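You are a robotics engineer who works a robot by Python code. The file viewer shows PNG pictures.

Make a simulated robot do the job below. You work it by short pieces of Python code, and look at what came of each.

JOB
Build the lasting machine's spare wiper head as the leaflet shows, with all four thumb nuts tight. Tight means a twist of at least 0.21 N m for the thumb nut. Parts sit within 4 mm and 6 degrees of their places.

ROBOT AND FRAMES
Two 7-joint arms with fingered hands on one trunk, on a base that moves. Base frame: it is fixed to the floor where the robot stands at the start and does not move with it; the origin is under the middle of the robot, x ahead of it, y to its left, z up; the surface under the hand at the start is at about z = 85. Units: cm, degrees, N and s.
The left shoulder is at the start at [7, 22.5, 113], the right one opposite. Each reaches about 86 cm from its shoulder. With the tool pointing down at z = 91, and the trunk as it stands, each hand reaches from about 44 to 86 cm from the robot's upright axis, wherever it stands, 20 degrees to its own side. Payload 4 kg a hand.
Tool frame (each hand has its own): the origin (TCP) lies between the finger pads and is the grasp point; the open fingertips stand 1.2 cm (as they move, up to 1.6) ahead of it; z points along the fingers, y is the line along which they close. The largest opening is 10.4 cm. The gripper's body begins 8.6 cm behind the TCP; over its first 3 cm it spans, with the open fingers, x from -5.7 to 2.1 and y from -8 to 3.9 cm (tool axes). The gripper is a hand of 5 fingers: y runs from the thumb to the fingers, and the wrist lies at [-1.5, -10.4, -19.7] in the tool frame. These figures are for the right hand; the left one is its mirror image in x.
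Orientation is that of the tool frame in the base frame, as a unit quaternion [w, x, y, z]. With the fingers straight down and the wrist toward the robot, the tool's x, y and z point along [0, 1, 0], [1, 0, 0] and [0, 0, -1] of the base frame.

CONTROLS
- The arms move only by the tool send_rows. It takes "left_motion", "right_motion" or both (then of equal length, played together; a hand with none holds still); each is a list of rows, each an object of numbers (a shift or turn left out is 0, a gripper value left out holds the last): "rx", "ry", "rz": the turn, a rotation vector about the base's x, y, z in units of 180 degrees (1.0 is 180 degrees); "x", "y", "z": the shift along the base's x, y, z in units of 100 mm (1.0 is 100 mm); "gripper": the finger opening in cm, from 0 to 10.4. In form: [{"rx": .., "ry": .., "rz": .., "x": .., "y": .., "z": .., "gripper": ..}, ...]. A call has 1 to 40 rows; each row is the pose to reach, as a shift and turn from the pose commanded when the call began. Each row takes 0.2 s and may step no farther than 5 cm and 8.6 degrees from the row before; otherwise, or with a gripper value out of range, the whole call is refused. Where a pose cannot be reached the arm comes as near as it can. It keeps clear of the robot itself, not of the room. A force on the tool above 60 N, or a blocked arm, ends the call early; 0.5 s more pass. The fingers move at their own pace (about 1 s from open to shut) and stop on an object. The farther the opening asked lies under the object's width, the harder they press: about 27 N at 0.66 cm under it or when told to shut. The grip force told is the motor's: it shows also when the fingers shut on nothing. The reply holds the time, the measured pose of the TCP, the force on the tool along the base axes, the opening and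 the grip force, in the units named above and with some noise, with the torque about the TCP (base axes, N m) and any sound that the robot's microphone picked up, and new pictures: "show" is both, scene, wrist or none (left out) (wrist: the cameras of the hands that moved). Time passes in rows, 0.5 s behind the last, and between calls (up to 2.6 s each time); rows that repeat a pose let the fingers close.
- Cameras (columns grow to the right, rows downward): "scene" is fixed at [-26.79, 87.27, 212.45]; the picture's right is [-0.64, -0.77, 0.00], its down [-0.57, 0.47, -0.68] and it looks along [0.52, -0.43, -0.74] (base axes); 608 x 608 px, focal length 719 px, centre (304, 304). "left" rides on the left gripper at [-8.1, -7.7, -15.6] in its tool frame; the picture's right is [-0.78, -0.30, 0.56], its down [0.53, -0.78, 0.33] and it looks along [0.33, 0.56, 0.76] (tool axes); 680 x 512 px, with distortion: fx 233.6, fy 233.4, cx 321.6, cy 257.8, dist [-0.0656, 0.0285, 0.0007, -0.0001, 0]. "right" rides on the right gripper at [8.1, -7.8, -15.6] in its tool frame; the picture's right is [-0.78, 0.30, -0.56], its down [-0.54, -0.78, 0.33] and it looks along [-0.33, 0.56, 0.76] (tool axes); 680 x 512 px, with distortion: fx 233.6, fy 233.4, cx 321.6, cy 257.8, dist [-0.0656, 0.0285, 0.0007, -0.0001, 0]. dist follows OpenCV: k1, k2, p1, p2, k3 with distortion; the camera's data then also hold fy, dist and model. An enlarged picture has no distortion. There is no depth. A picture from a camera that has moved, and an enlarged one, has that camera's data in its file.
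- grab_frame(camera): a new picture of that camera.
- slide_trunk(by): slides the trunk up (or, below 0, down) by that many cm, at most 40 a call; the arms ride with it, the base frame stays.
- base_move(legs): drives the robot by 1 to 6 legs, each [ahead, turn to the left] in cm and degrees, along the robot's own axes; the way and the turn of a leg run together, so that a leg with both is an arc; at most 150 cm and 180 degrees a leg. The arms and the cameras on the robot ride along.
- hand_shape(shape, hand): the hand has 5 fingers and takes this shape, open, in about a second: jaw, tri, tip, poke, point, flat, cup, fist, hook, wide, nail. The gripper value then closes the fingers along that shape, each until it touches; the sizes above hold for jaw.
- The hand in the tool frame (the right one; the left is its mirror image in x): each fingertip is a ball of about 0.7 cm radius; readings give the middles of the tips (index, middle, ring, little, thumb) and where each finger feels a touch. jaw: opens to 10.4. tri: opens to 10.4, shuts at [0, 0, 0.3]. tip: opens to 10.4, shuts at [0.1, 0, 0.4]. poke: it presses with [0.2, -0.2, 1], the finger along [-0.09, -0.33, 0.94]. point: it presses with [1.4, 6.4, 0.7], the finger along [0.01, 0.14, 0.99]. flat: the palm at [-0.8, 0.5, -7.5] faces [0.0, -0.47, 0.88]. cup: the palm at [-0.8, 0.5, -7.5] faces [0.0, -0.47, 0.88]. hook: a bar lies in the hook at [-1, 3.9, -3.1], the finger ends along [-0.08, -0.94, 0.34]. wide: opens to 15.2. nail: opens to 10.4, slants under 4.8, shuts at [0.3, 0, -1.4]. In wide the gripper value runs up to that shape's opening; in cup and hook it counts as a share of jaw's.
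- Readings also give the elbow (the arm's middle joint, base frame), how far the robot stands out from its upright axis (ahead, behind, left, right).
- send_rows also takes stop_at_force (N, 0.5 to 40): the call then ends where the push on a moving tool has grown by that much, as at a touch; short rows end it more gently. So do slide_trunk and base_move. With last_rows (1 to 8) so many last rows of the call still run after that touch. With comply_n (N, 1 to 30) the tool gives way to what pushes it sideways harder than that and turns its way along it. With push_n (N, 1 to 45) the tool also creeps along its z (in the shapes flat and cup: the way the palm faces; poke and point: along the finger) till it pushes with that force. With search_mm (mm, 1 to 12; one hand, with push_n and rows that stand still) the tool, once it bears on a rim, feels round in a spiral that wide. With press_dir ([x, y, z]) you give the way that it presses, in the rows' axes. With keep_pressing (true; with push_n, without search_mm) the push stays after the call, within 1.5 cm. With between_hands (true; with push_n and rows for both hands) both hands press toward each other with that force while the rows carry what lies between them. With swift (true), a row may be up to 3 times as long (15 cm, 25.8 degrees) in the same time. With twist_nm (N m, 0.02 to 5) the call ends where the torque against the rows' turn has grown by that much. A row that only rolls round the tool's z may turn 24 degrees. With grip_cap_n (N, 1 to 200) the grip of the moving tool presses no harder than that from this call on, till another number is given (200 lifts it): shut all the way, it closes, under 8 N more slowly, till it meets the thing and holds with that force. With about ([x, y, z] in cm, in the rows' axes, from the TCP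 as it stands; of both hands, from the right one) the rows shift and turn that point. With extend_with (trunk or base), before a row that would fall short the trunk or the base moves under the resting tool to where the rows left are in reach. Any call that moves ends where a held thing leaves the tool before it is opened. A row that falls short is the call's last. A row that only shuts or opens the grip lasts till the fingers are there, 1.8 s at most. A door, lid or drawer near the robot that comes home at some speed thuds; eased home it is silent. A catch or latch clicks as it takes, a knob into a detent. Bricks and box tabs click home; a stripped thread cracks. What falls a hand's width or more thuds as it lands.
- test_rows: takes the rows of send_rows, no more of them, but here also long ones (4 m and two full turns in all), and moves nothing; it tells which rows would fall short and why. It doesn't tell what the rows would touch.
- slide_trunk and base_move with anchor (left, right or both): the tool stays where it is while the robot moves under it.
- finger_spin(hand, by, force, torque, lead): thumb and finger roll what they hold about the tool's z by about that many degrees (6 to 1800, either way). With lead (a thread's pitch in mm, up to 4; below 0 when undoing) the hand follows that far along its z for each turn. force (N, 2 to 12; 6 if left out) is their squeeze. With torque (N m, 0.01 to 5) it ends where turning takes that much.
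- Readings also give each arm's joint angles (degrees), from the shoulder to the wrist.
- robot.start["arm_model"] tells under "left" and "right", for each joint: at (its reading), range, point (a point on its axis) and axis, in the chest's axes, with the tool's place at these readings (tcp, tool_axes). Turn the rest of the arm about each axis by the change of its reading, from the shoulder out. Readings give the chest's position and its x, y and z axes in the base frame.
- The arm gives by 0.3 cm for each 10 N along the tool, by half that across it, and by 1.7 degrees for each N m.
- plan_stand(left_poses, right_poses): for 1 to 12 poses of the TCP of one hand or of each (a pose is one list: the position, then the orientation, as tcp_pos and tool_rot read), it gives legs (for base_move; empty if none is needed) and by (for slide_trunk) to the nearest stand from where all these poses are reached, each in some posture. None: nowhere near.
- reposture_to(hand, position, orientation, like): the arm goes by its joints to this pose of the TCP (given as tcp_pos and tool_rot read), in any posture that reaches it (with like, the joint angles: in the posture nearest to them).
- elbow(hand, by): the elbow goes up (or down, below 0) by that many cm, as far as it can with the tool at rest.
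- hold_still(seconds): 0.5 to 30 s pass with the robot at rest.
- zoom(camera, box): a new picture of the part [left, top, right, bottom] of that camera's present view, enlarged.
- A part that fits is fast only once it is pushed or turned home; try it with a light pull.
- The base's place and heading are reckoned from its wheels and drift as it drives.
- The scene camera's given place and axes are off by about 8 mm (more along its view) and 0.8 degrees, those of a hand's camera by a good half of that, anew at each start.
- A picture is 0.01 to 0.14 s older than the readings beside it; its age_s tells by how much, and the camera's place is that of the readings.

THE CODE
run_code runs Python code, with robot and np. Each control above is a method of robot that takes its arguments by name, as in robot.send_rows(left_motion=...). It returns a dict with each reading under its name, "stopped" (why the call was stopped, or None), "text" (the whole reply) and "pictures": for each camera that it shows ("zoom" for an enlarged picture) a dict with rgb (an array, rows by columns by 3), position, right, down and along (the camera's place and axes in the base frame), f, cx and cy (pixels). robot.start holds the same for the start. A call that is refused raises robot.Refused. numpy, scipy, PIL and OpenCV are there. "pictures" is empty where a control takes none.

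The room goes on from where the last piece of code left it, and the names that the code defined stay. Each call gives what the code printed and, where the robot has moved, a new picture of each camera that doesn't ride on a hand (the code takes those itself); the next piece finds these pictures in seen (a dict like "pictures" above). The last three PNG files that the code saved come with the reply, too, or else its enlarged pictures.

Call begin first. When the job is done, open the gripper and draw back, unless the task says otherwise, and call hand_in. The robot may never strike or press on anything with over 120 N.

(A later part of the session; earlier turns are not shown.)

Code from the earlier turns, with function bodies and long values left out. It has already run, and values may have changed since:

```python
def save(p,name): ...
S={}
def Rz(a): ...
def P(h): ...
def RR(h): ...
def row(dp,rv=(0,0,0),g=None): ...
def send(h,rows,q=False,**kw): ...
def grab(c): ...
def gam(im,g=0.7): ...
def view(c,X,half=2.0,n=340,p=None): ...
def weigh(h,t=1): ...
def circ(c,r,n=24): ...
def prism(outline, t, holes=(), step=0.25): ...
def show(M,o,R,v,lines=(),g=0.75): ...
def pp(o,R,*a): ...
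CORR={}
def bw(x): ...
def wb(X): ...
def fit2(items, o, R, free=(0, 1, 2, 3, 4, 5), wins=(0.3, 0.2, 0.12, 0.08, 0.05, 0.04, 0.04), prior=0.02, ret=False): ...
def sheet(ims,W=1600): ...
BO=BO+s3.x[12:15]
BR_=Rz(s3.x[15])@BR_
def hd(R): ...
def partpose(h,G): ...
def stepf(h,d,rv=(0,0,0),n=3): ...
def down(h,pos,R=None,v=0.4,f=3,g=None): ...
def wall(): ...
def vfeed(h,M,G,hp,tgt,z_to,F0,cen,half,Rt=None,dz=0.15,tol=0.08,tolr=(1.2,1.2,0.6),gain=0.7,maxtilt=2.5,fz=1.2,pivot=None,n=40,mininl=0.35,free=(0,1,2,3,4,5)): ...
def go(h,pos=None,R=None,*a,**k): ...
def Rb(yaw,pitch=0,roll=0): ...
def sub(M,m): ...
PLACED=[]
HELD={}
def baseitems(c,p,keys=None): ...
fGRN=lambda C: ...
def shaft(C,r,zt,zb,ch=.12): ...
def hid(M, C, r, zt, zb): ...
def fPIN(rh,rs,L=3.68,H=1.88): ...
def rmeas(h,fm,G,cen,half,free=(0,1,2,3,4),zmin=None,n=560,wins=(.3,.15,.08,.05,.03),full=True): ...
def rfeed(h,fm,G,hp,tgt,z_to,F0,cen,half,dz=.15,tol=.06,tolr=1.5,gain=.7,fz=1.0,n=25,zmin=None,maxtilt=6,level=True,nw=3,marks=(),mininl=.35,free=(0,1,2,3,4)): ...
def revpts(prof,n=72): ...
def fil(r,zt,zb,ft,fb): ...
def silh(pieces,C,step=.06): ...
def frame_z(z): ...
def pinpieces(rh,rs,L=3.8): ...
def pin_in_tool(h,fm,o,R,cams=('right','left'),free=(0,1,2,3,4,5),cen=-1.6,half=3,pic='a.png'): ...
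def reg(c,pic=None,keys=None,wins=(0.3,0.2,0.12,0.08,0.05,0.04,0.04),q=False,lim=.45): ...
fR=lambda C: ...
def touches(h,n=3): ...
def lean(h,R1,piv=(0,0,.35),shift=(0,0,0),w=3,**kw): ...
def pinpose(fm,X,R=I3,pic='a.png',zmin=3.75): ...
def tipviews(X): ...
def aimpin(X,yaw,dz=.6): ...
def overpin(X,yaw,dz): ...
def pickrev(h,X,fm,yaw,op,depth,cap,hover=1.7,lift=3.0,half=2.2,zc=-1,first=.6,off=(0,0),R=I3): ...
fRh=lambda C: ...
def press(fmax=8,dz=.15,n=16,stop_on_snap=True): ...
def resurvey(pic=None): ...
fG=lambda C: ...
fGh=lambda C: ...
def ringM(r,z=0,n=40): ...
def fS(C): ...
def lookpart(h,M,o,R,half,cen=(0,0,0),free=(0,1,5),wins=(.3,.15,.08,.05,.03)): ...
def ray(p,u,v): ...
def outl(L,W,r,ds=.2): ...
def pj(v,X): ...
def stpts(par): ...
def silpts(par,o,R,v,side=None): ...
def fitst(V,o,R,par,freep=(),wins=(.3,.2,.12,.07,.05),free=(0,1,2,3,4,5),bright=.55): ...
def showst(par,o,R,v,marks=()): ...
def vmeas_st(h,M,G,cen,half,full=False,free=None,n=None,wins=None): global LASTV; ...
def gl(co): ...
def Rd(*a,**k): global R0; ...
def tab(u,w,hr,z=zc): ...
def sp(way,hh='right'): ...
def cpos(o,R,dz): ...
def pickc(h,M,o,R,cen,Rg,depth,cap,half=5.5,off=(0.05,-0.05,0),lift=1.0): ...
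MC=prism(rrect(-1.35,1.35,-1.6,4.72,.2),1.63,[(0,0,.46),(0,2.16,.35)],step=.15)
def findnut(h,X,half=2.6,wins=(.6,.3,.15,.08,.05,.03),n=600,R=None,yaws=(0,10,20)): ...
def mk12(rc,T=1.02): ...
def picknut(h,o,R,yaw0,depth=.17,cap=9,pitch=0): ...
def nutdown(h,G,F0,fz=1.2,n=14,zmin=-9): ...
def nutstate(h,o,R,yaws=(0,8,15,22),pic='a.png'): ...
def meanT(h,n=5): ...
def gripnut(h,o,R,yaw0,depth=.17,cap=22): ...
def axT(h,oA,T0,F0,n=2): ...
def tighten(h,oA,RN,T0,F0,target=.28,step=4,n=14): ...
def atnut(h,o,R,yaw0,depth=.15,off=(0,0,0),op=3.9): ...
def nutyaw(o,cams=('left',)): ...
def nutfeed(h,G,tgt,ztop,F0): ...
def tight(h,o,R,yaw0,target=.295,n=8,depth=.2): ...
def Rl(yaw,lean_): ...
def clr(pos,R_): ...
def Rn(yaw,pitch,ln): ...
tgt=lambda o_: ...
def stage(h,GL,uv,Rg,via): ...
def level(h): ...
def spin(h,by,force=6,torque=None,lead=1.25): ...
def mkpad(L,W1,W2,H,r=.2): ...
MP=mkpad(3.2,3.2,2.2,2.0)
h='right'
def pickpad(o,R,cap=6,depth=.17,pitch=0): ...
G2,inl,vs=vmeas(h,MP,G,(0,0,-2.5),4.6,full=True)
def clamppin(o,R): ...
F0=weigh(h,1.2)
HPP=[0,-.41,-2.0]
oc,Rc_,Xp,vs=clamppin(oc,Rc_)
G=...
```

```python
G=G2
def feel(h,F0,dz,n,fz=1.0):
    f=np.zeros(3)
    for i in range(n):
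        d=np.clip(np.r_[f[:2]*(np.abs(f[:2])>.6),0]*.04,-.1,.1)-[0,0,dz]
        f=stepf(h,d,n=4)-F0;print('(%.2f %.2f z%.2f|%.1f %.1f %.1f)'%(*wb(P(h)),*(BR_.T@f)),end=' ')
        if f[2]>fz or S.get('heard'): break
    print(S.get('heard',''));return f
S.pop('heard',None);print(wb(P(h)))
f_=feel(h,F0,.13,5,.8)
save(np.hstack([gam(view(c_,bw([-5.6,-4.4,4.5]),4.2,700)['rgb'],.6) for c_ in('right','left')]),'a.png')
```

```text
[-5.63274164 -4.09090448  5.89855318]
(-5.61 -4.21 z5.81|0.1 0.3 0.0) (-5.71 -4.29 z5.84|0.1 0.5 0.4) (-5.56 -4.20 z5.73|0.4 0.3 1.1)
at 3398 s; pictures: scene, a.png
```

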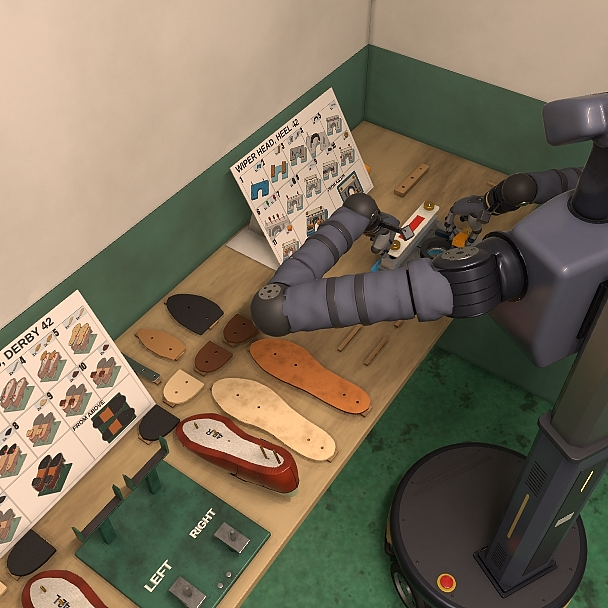

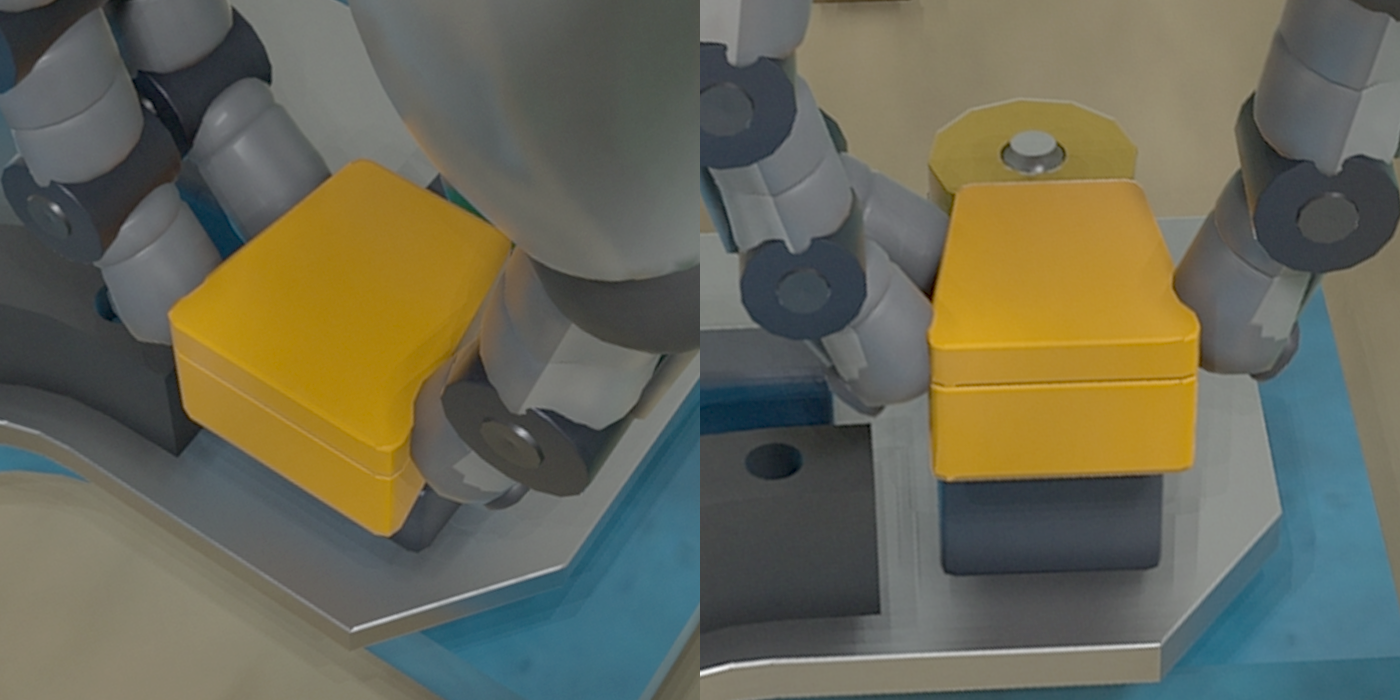

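```python
def reg(c,pic=None,keys=None,wins=(0.3,0.2,0.12,0.08,0.05,0.04,0.04),q=False,lim=.5):
    CORR.pop(c,None);p=grab(c)
    try:
        it=baseitems(c,p,keys);d=np.array(p['position'])-bw([0,0,2]);d/=np.linalg.norm(d)
        o,R,inl,ob=fit2(it,BO,BR_,free=(0,1,2,5),wins=wins,ret=True)
        for s in(.25,-.25):
            r=fit2(it,o+d*s,R,free=(0,1,2,5),wins=(.1,.06,.04,.04),ret=True)
            if r[2]>inl: o,R,inl,ob=r
    except Exception as e: print('reg',c,'no view');CORR[c]=(np.eye(3),np.zeros(3));return p
    n=sum(len(x[1]) for x in ob)
    bad=n<150 or np.abs(wb(o)).max()>lim
    if not q or bad: print('reg',c,'n',n,'IGNORED' if bad else '',end=' ');pp(wb(o),BR_.T@R,round(inl,2))
    if pic: save(sheet([show(M,o,R,v) for M,v in it],1560),pic)
    A_=BR_@R.T;CORR[c]=(np.eye(3),np.zeros(3)) if bad else (A_,BO-A_@o);return grab(c)
def padpose(o,R,pic='a.png',free=(0,1,2,3,4,5),q=False):
    for c_ in('right','left'): reg(c_,q=q)
    vs=[view(c_,o-[0,0,1.3],3.8,700) for c_ in('right','left')]
    rs=[fit2([(MP,v) for v in vs],o+BR_@d_,R,free=free,wins=(.15,.1,.06,.04,.03)) for d_ in([0,0,0],[0,0,.2],[0,0,-.2],[0,.2,0],[0,-.2,0],[0,-.2,-.2],[0,.2,.2])]
    o,R,inl=max(rs,key=lambda t:t[2]);pp(wb(o),BR_.T@R,round(inl,2),'hole',wb(o+R@HPP).round(2))
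    if pic: save(np.hstack([show(MP,o,R,v,(),.6) for v in vs]),pic)
    return o,R
o,R=padpose(*partpose(h,G))
```

```text
reg right n 888  o [-0.16 -0.05  0.11] yaw 0.11 tilt [0. 0.] 0.57
reg left n 1442  o [-0.02 -0.07 -0.12] yaw -0.03 tilt [0. 0.] 0.67
o [-5.64 -4.2   6.03] yaw -0.85 tilt [-0.22  1.39] 0.75 hole [-5.64 -4.65  4.04]
at 3398 s; pictures: a.png
```

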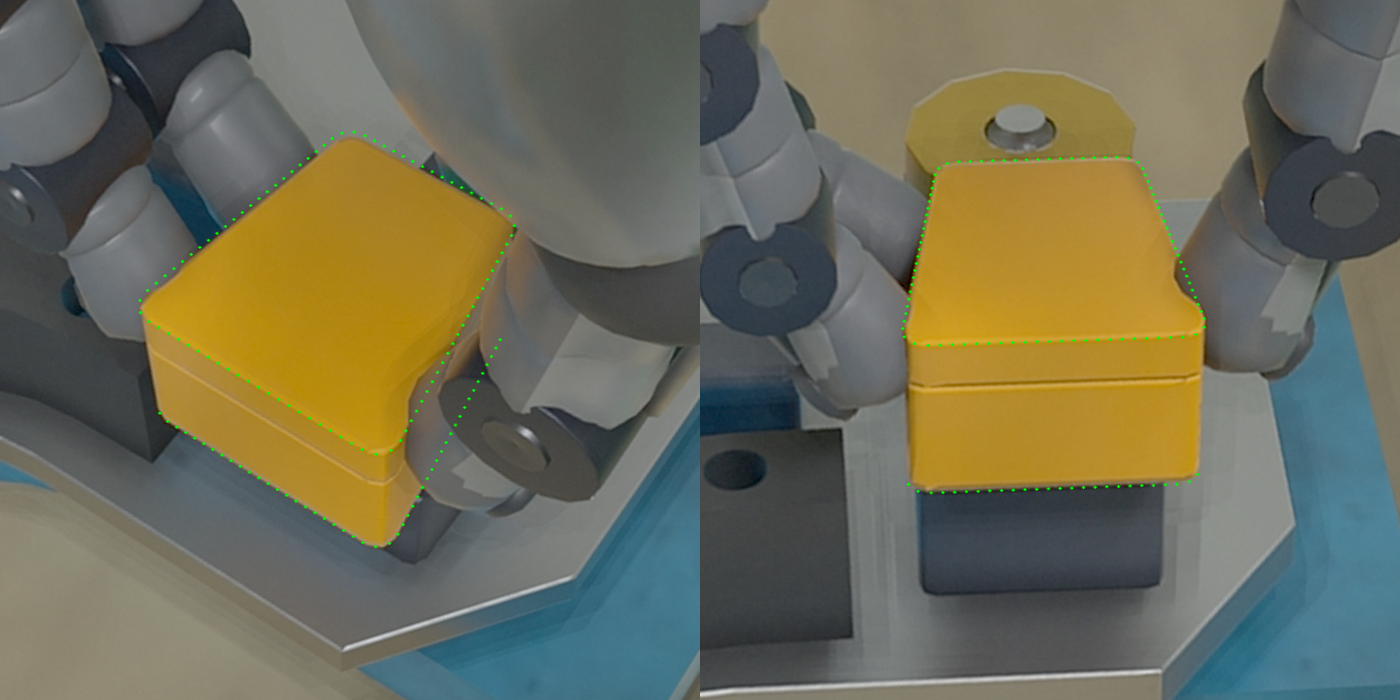

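```python
p0=P(h).copy();Rk=RR(h).copy()
def probe(dv):
    r=send(h,[row(BR_@np.array(dv,float))]*4,q=True);f=np.array(r[h+'_mean force'])-F0
    print(dv,(BR_.T@(P(h)-p0)).round(2),(BR_.T@f).round(1))
for dv in ([.14,0,0],[-.14,0,0],[-.14,0,0],[.14,0,0],[0,.14,0],[0,-.14,0],[0,-.14,0],[0,.14,0]): probe(dv)
o,R=padpose(o,R,q=True)
```

```text
[0.14, 0, 0] [ 0.08 -0.12 -0.01] [-0.1  0.6  0.5]
[-0.14, 0, 0] [ 0.03 -0.06 -0.15] [0.3 0.5 0.2]
[-0.14, 0, 0] [ 0.   -0.1  -0.16] [0.7 0.7 0.3]
[0.14, 0, 0] [ 0.02 -0.1  -0.17] [0.4 0.3 0. ]
[0, 0.14, 0] [-0.05  0.16 -0.11] [ 0.2 -0.1 -0.3]
[0, -0.14, 0] [ 0.04 -0.08 -0.07] [ 0.2  0.4 -0.3]
[0, -0.14, 0] [-0.06 -0.18 -0.04] [0.3 1.6 0.6]
[0, 0.14, 0] [ 0.05 -0.08 -0.06] [1.  0.9 0.1]
o [-5.61 -4.26  5.95] yaw -1.88 tilt [-0.05 -0.93] 0.73 hole [-5.62 -4.63  3.94]
at 3405 s; pictures: scene, a.png
```

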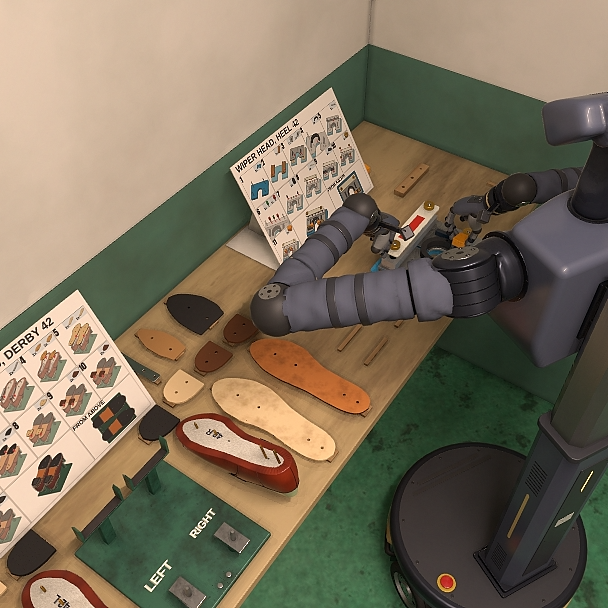

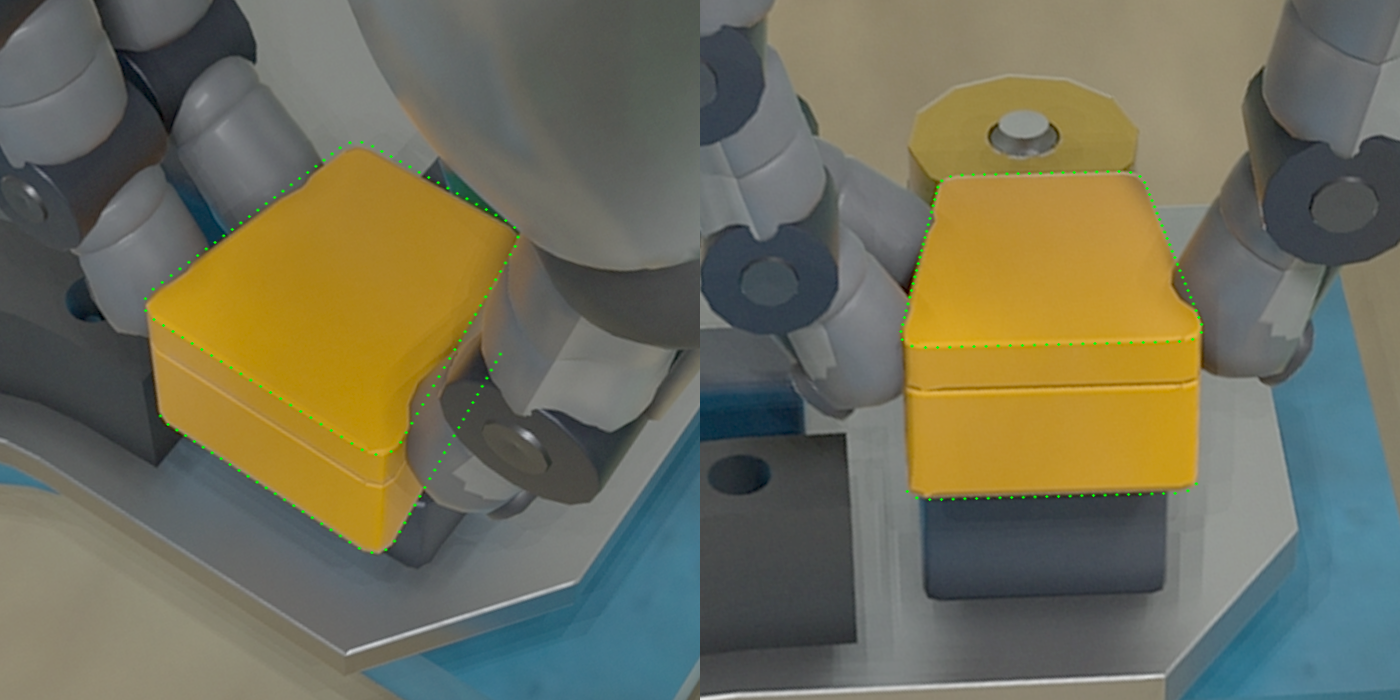

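```python
stepf(h,BR_@[.02,.08,0])
f_=feel(h,F0,.12,12,1.6)
o,R=padpose(o+[0,0,P(h)[2]-(p0[2]-.06)],R,q=True)
```

```text
(-5.55 -4.26 z5.49|0.3 0.5 0.2) (-5.44 -4.17 z5.34|0.3 0.1 0.2) (-5.42 -4.28 z5.22|-0.3 0.1 0.0) (-5.57 -4.17 z5.25|0.9 0.8 0.7) (-5.43 -4.08 z5.07|0.5 0.3 0.6) (-5.48 -4.11 z4.89|0.1 0.1 0.3) (-5.46 -4.20 z4.77|-0.2 0.2 0.7) (-5.34 -4.14 z4.70|0.1 -0.2 2.8) 
o [-5.61 -4.35  4.93] yaw -1.20 tilt [-0.03  2.41] 0.76 hole [-5.62 -4.84  2.95]
at 3413 s; pictures: scene, a.png
```

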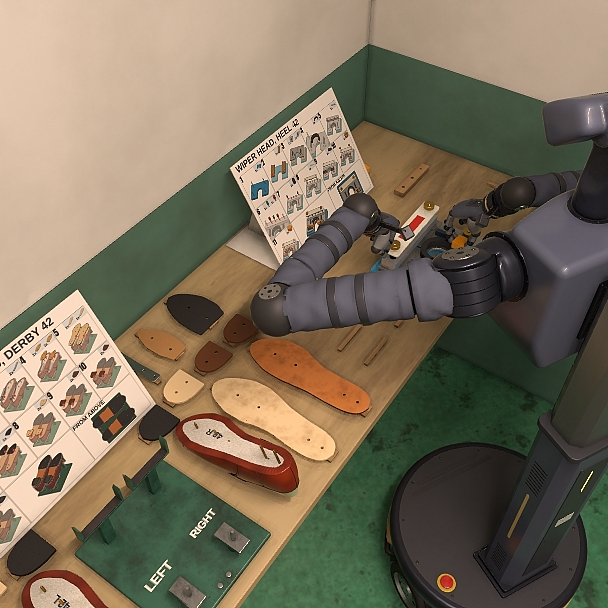

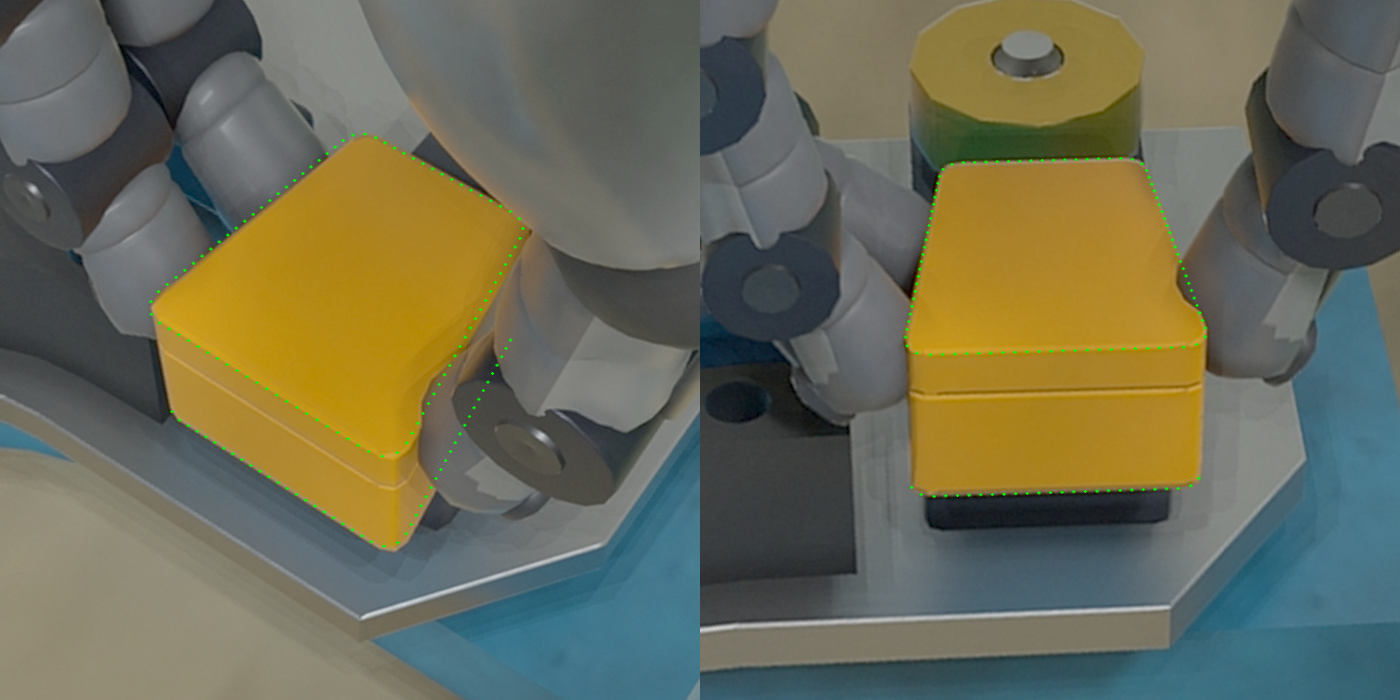

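```python
stepf(h,[0,0,.04])
send(h,[row([0,0,0.02],g=3.8)]*3)
send(h,[row([0,0,0.4*i]) for i in range(1,13)],stop_at_force=3)
HELD.clear();robot.hold_still(seconds=.5)
oPR,RPR=padpose(o,R)
```

```text
R t3415 p [ 48.73 -25.22  91.81] yaw 7.0 z [ 0.001  0.004 -1.   ] F [-0.1, 0.1, -0.3] T [0.02, -0.02, -0.02] gap 3.72 gf 0.0 stop: None
R t3418 p [ 48.52 -25.15  96.76] yaw 7.0 z [ 0.003  0.003 -1.   ] F [0.2, 0.8, 0.5] T [0.01, 0.02, 0.01] gap 3.72 gf 0.0 stop: None
reg right n 921  o [ 0.07 -0.06 -0.09] yaw -0.04 tilt [0. 0.] 0.57
reg left n 1444  o [-0.03 -0.06 -0.11] yaw -0.03 tilt [0. 0.] 0.68
o [-5.59 -4.36  4.97] yaw -1.77 tilt [-0.09  0.79] 0.84 hole [-5.6  -4.79  2.98]
at 3419 s; pictures: scene, a.png
```

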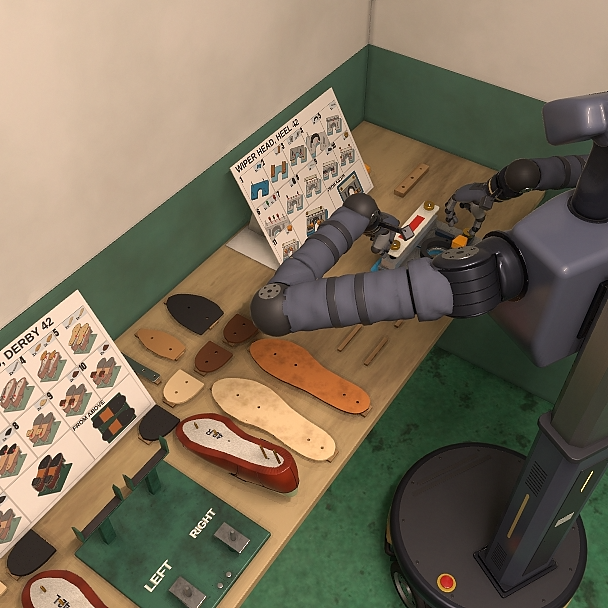

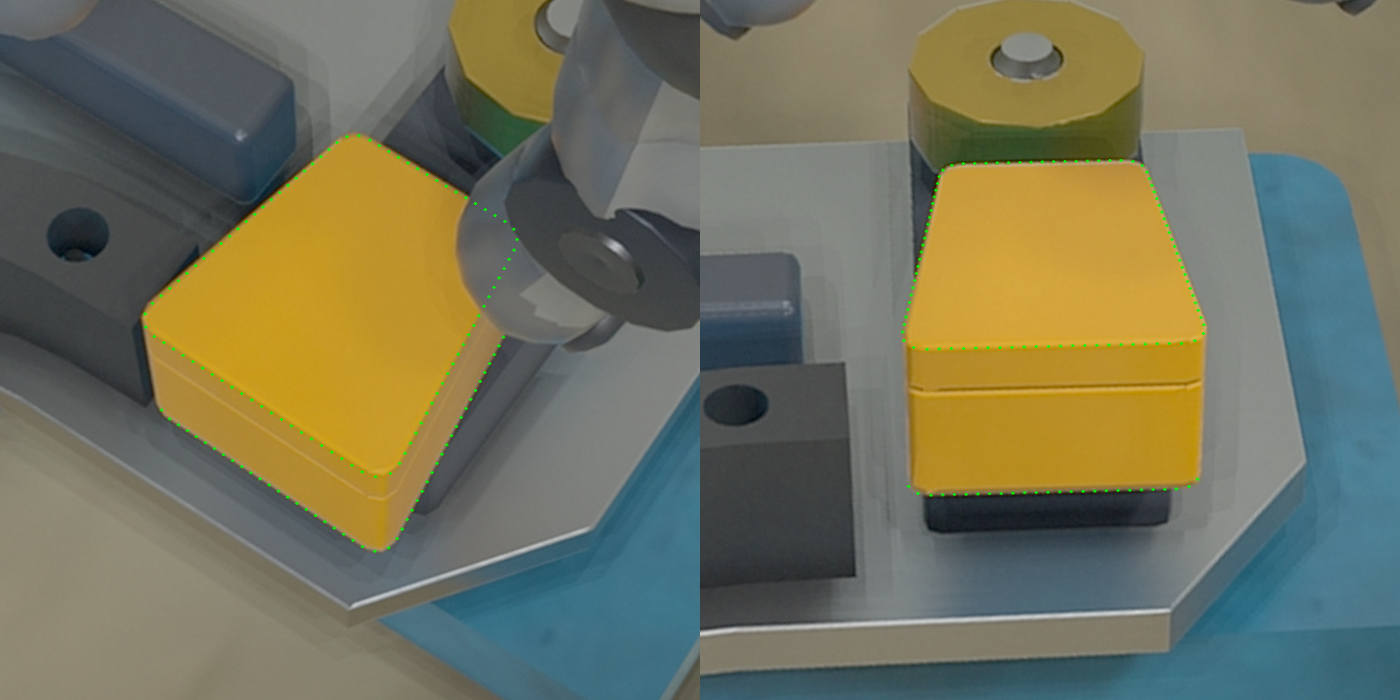

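```python
PLACED.append(['PR',MP,wb(oPR),BR_.T@RPR,(0,-2),False])
go('right',P('right')+[0,0,2],RR('right'),fine=False)
go('right',bw([-1,-21,9]),Rb(20),fine=False);print(wall())
Xp=oPR+RPR@[0,-.55,0]
pos,Rg=overpin(Xp,-70,6)
go('left',pos,Rg,fine=False)
down('left',overpin(Xp,-70,1.2)[0],Rg,v=.6)
aimpin(Xp,-70,.5)
tipviews(Xp)
```

```text
R t3419 p [ 48.72 -25.27  98.68] yaw 7.0 z [ 0.003  0.003 -1.   ] F [-0.5, 0.6, -0.5] T [-0.03, -0.01, 0.03] gap 3.72 gf 0.2 stop: None
R t3421 p [ 57.27 -40.36  96.27] yaw 36.2 z [ 0.004 -0.006 -1.   ] F [0.2, 0.4, -0.4] T [-0.01, 0.0, 0.02] gap 3.72 gf 0.1 stop: None
(np.float64(14.0), np.float64(18.6))
L t3423 p [ 48.57 -25.83  98.93] yaw -54.1 z [ 0.195 -0.268 -0.943] F [0.1, -0.2, -0.4] T [-0.04, 0.04, 0.0] gap 0.0 gf 0.2 stop: None
L t3426 p [ 48.88 -25.72  94.4 ] yaw -54.1 z [ 0.192 -0.267 -0.944] F [-0.1, 0.5, -0.2] T [0.0, 0.0, 0.0] gap 0.0 gf 0.1 stop: None
aim [-0.01 -0.26  0.  ]
aim [-0.06  0.02  0.  ]
ball [-5.57 -4.86  6.53]
at 3428 s; pictures: scene, a.png
```

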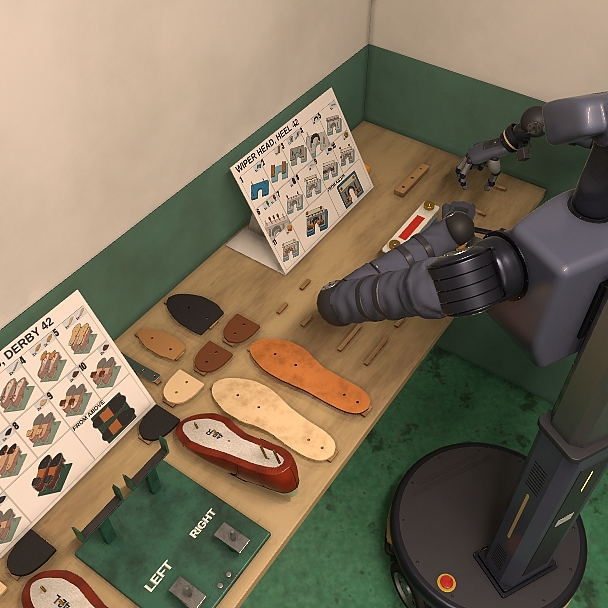

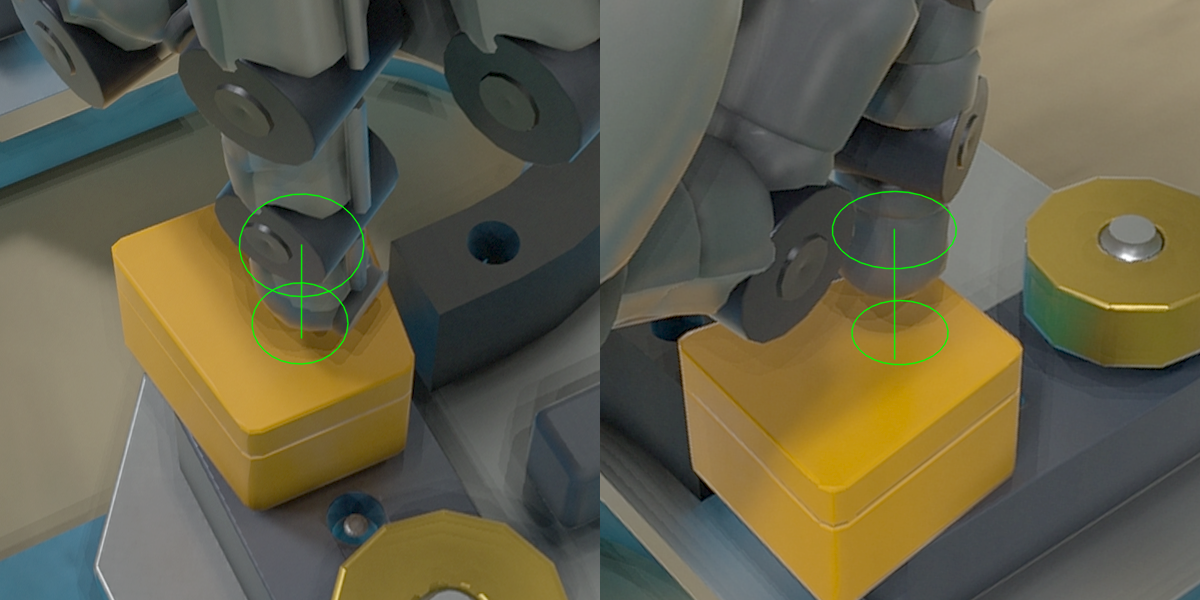

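```python
press(fmax=11,dz=.14,n=22)
im_=[gam(view('right',Xp-[0,0,1],3.2,600)['rgb'],.6)]
send('left',[row([0,0,0.25*i]) for i in range(1,5)]+[row([0,0,1+0.6*i]) for i in range(1,9)],q=True)
robot.hold_still(seconds=.5)
im_.append(gam(view('right',Xp-[0,0,1],3.2,600)['rgb'],.6));save(np.hstack(im_),'b.png')
oPR,RPR=padpose(oPR,RPR)
```

```text
(z6.18|0.8 -0.3 0.2) (z6.21|0.0 -0.4 0.0) (z6.10|0.1 -0.1 0.3) (z5.85|0.1 -0.4 -0.3) (z5.77|0.4 -0.6 -0.3) (z5.74|0.3 -0.2 1.7)   > heard: snap
(z5.76|0.9 0.8 5.3) [-0.18, 0.02, 0.28] (-0.47 0.39 1.07) - - - - snap
reg right n 1350  o [ 0.01 -0.01 -0.29] yaw 0.11 tilt [0. 0.] 0.58
reg left n 597  o [ 0.02 -0.28 -0.21] yaw -0.15 tilt [0. 0.] 0.68
o [-5.61 -4.28  4.97] yaw -1.81 tilt [-0.15  0.09] 0.71 hole [-5.62 -4.69  2.97]
at 3437 s; pictures: scene, b.png, a.png
```

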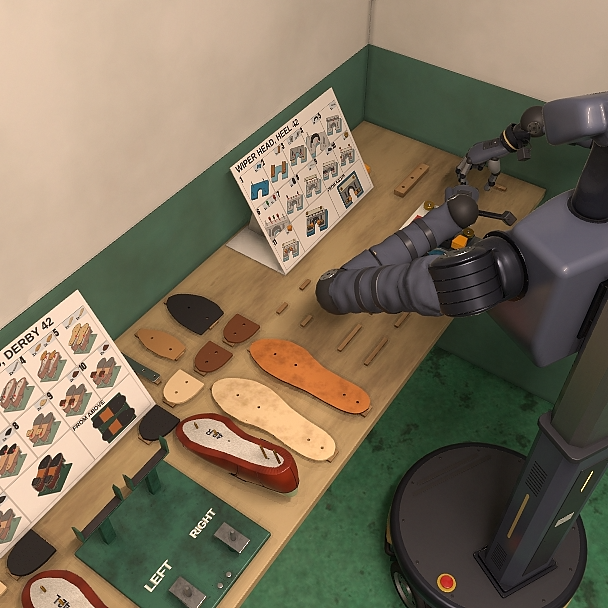

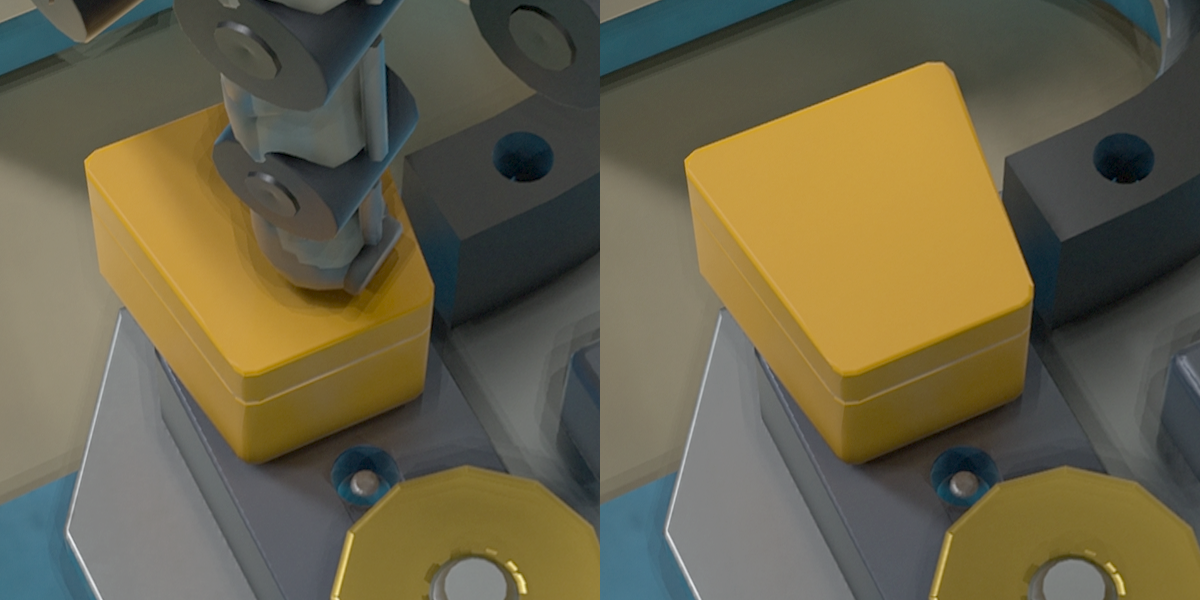

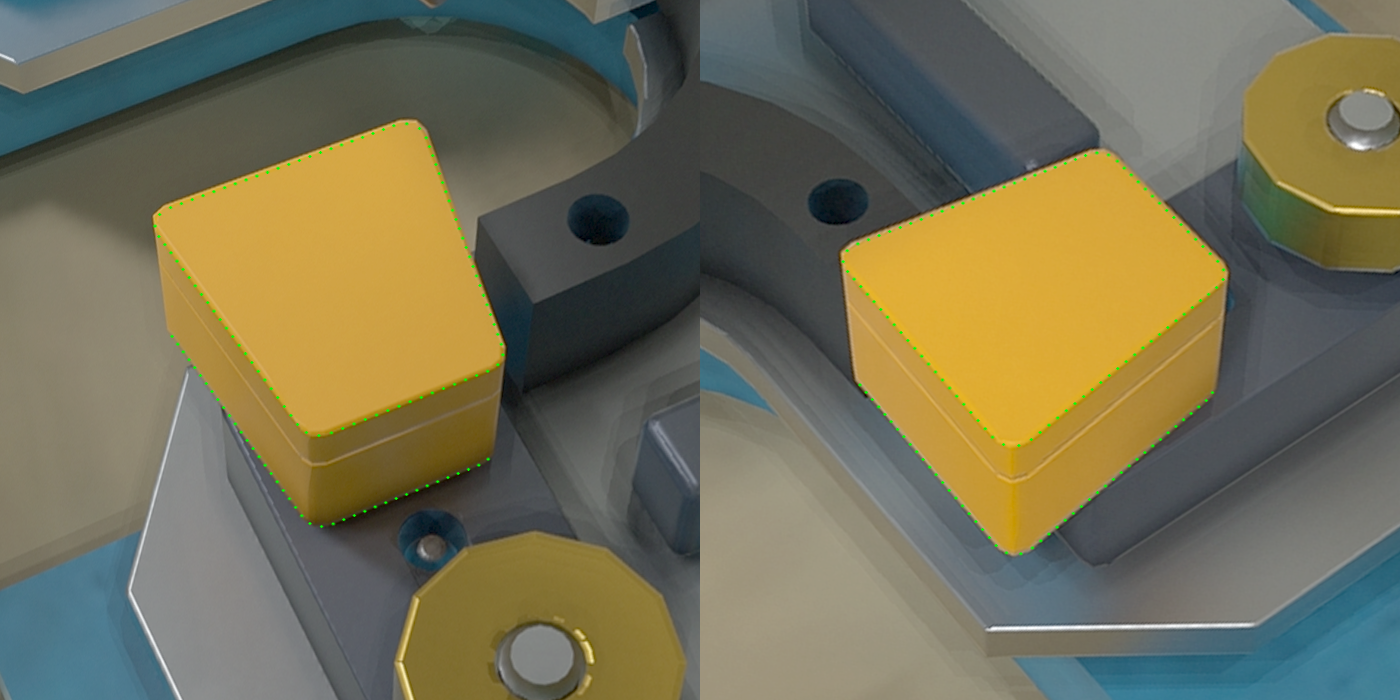

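```python
S.pop('heard',None)
nm,MBD,oBD,RBD=PLACED[2][:4];print(nm,oBD,hd(RBD))
vs=[view(c_,bw([-2.33,-3.9,3.4]),1.6,400) for c_ in('right','left')]
MH=prism(circ([0,0,0],.35,24),0,(),step=.08)
XD,_,inl=fit2([(MH,v) for v in vs],bw([-2.33,-3.9,3.4]),BR_,free=(0,1),wins=(.3,.15,.08,.04));print(wb(XD).round(2),inl)
save(np.hstack([show(MH,XD,BR_,v,(),.5) for v in vs]),'b.png')
pos,Rg=overpin(XD,-80,6)
go('left',pos,Rg,fine=False)
down('left',overpin(XD,-80,1.2)[0],Rg,v=.5)
aimpin(XD,-80,.5)
tipviews(XD)
```

```text
BD [-2.31117173  0.01632757  3.42081777] 0.1743384869426312
[-2.22 -3.89  3.4 ] 1.0
L t3438 p [ 51.68 -23.9   97.47] yaw -63.9 z [ 0.144 -0.289 -0.947] F [0.0, 0.0, -0.1] T [-0.04, -0.01, 0.0] gap 0.0 gf 0.1 stop: None
L t3442 p [ 51.9  -23.81  92.78] yaw -64.4 z [ 0.141 -0.292 -0.946] F [0.5, 0.1, 0.3] T [0.03, -0.02, 0.0] gap 0.0 gf 0.1 stop: None
aim [ 0.02 -0.18  0.  ]
aim [0.01 0.1  0.  ]
aim [0.07 0.   0.  ]
ball [-2.34 -4.01  4.64]
at 3445 s; pictures: scene, b.png, a.png
```

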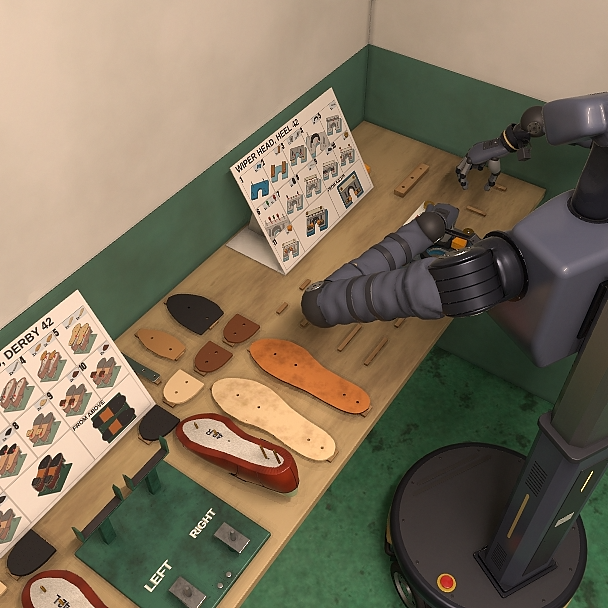

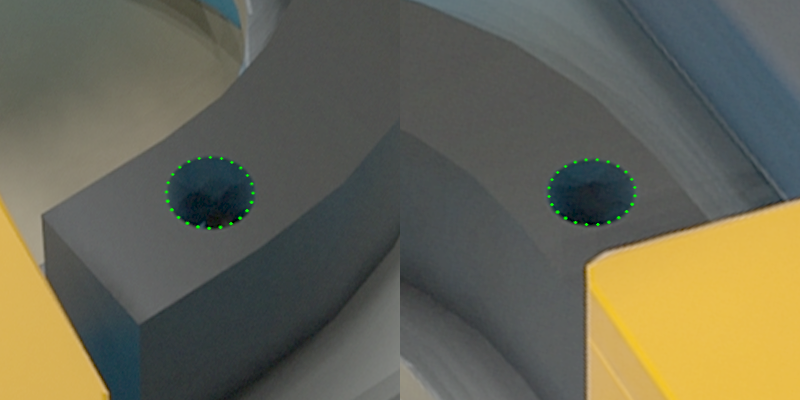

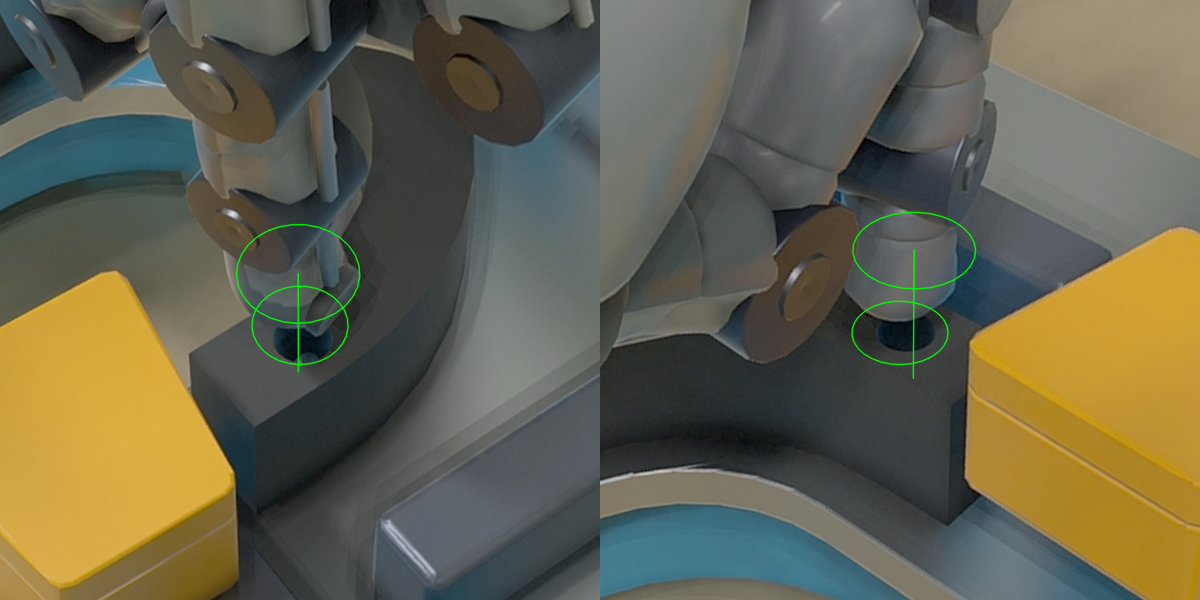

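```python
stepf('left',BR_@[.08,.15,0])
press(fmax=13,dz=.14,n=22)
save(np.hstack([gam(view(c_,XD,3.2,600)['rgb'],.6) for c_ in('right','left')]),'a.png')
send('left',[row([0,0,0.25*i]) for i in range(1,5)]+[row([0,0,1+0.6*i]) for i in range(1,7)],q=True)
```

```text
(z4.56|-0.5 -0.0 0.4) (z4.43|-0.2 -0.1 -0.3) (z4.42|0.1 -0.0 0.2) (z4.21|-0.2 -0.2 0.3) (z4.05|-0.5 0.2 1.2) (z4.03|0.1 0.3 5.2) (z4.03|0.3 0.3 7.3) (z4.02|0.4 1.1 9.5) (z4.01|-0.4 0.9 11.9) (z4.04|-0.0 0.6 13.5) [-0.26, 0.18, 0.29] (-0.02 0.32 1.00) - - - - None
at 3457 s; pictures: scene, a.png
```

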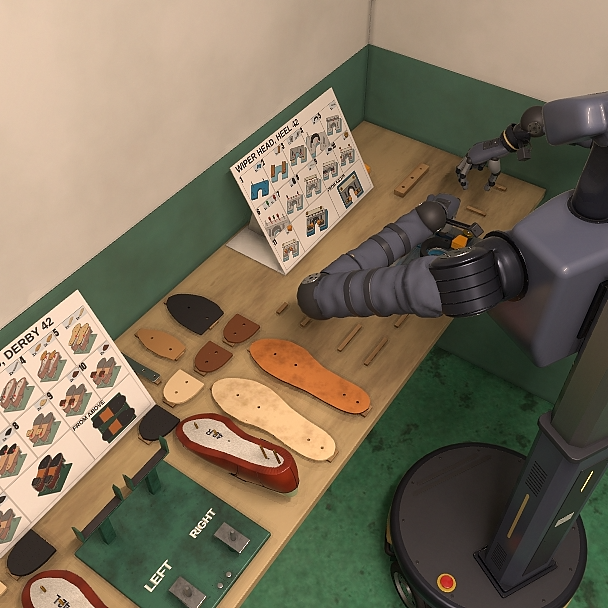

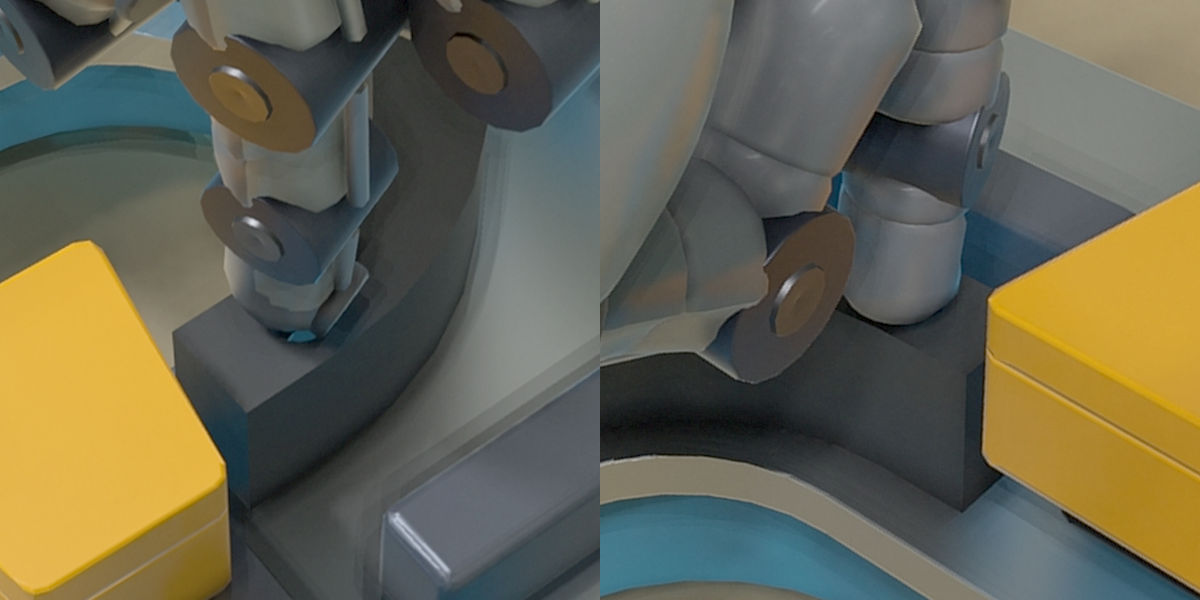

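```python
XD2=bw([-2.3,3.9,3.4])
pos,Rg=overpin(XD2,-80,6)
go('left',pos,Rg,fine=False);robot.hold_still(seconds=.5)
reg('left',q=True);reg('right',q=True)
vs=[view(c_,XD2,1.6,400) for c_ in('right','left')]
XD2,_,inl=fit2([(MH,v) for v in vs],XD2,BR_,free=(0,1),wins=(.3,.15,.08,.04));print(wb(XD2).round(2),inl)
assert np.linalg.norm(wb(XD2)-[-2.3,3.9,3.4])<.3
down('left',overpin(XD2,-80,1.2)[0],Rg,v=.5)
aimpin(XD2+BR_@[0,.05,0],-80,.5)
press(fmax=13,dz=.14,n=22)
save(np.hstack([gam(view(c_,XD2,3.2,600)['rgb'],.6) for c_ in('right','left')]),'a.png')
send('left',[row([0,0,0.25*i]) for i in range(1,5)]+[row([0,0,1+0.6*i]) for i in range(1,9)],q=True)
```

```text
L t3458 p [ 49.63 -16.3   97.56] yaw -64.2 z [ 0.143 -0.297 -0.944] F [-0.2, 0.5, 0.3] T [-0.03, -0.05, 0.02] gap 0.0 gf 0.1 stop: None
[-2.34  4.02  3.4 ] 1.0
L t3461 p [ 49.46 -16.4   92.66] yaw -64.2 z [ 0.142 -0.295 -0.945] F [-0.1, -0.6, 0.7] T [-0.01, 0.01, -0.04] gap 0.0 gf 0.2 stop: None
aim [-0.16 -0.04  0.  ]
aim [ 0.2  -0.12  0.  ]
aim [-0.01  0.03  0.  ]
(z4.73|-0.0 -0.6 0.2) (z4.44|0.2 0.1 0.2) (z4.29|-0.1 0.1 0.3) (z4.22|-0.1 -0.2 0.1) (z4.16|-0.1 0.2 1.6) (z4.16|0.1 0.3 4.3) (z4.14|0.4 0.6 6.3) (z4.15|0.6 0.4 7.8) (z4.20|0.6 0.9 10.3) (z4.10|-0.9 2.2 13.0) [-0.17, 0.11, 0.28] (-0.55 0.47 1.08) - - - - None
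at 3475 s; pictures: scene, a.png
```

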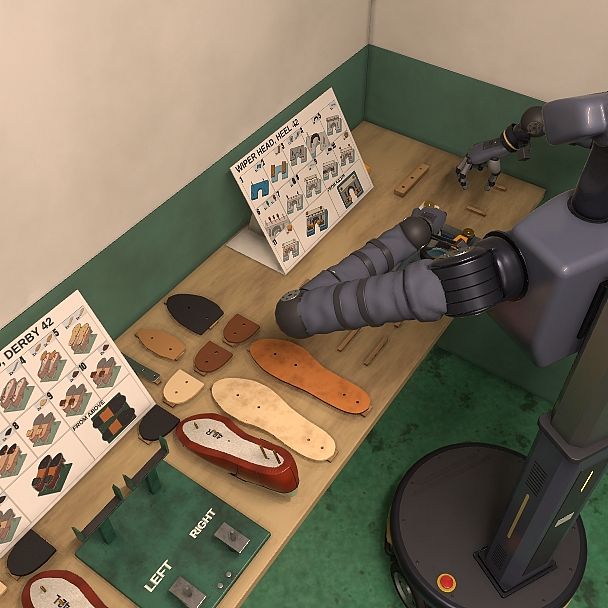

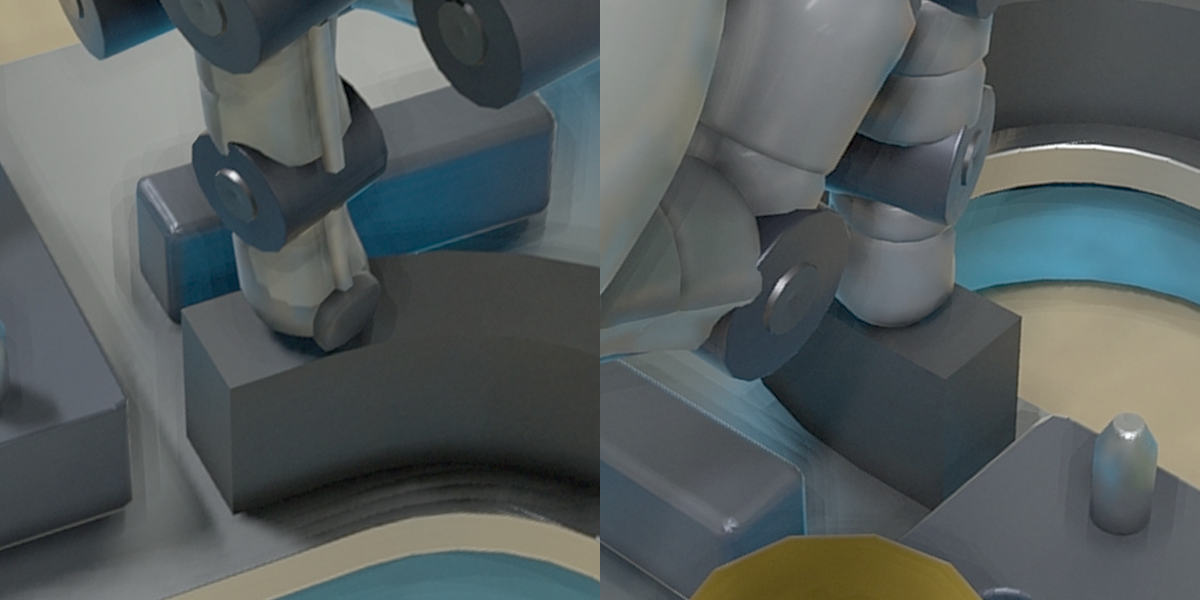

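```python
down('left',overpin(XD2,-80,1.0)[0],Rg,v=.6)
aimpin(XD2+BR_@[0,.1,0],-80,.4)
press(fmax=23,dz=.2,n=22)
save(np.hstack([gam(view(c_,XD2,3.2,600)['rgb'],.6) for c_ in('right','left')]),'a.png')
send('left',[row([0,0,0.25*i]) for i in range(1,7)]+[row([0,0,1.5+0.6*i]) for i in range(1,11)],q=True);print(S.get('heard'))
```

```text
L t3478 p [ 49.39 -16.2   92.43] yaw -64.1 z [ 0.136 -0.291 -0.947] F [0.1, -1.0, 0.8] T [-0.01, 0.01, -0.01] gap 0.0 gf 0.1 stop: None
aim [-0.04 -0.1   0.  ]
aim [-0.08 -0.09  0.  ]
aim [0.12 0.08 0.  ]
(z4.43|-0.0 0.5 0.0) (z4.22|0.3 0.2 -0.1) (z4.16|0.1 0.1 1.6) (z4.14|-0.4 1.3 4.2) (z4.09|0.1 -1.2 7.3) (z4.04|1.8 -1.3 11.2) (z3.95|1.0 -0.2 14.2) (z4.10|-1.0 4.2 16.8) [-0.32, -0.52, 0.11] (0.09 -0.30 0.78) - - - - None
None
at 3494 s; pictures: scene, a.png
```

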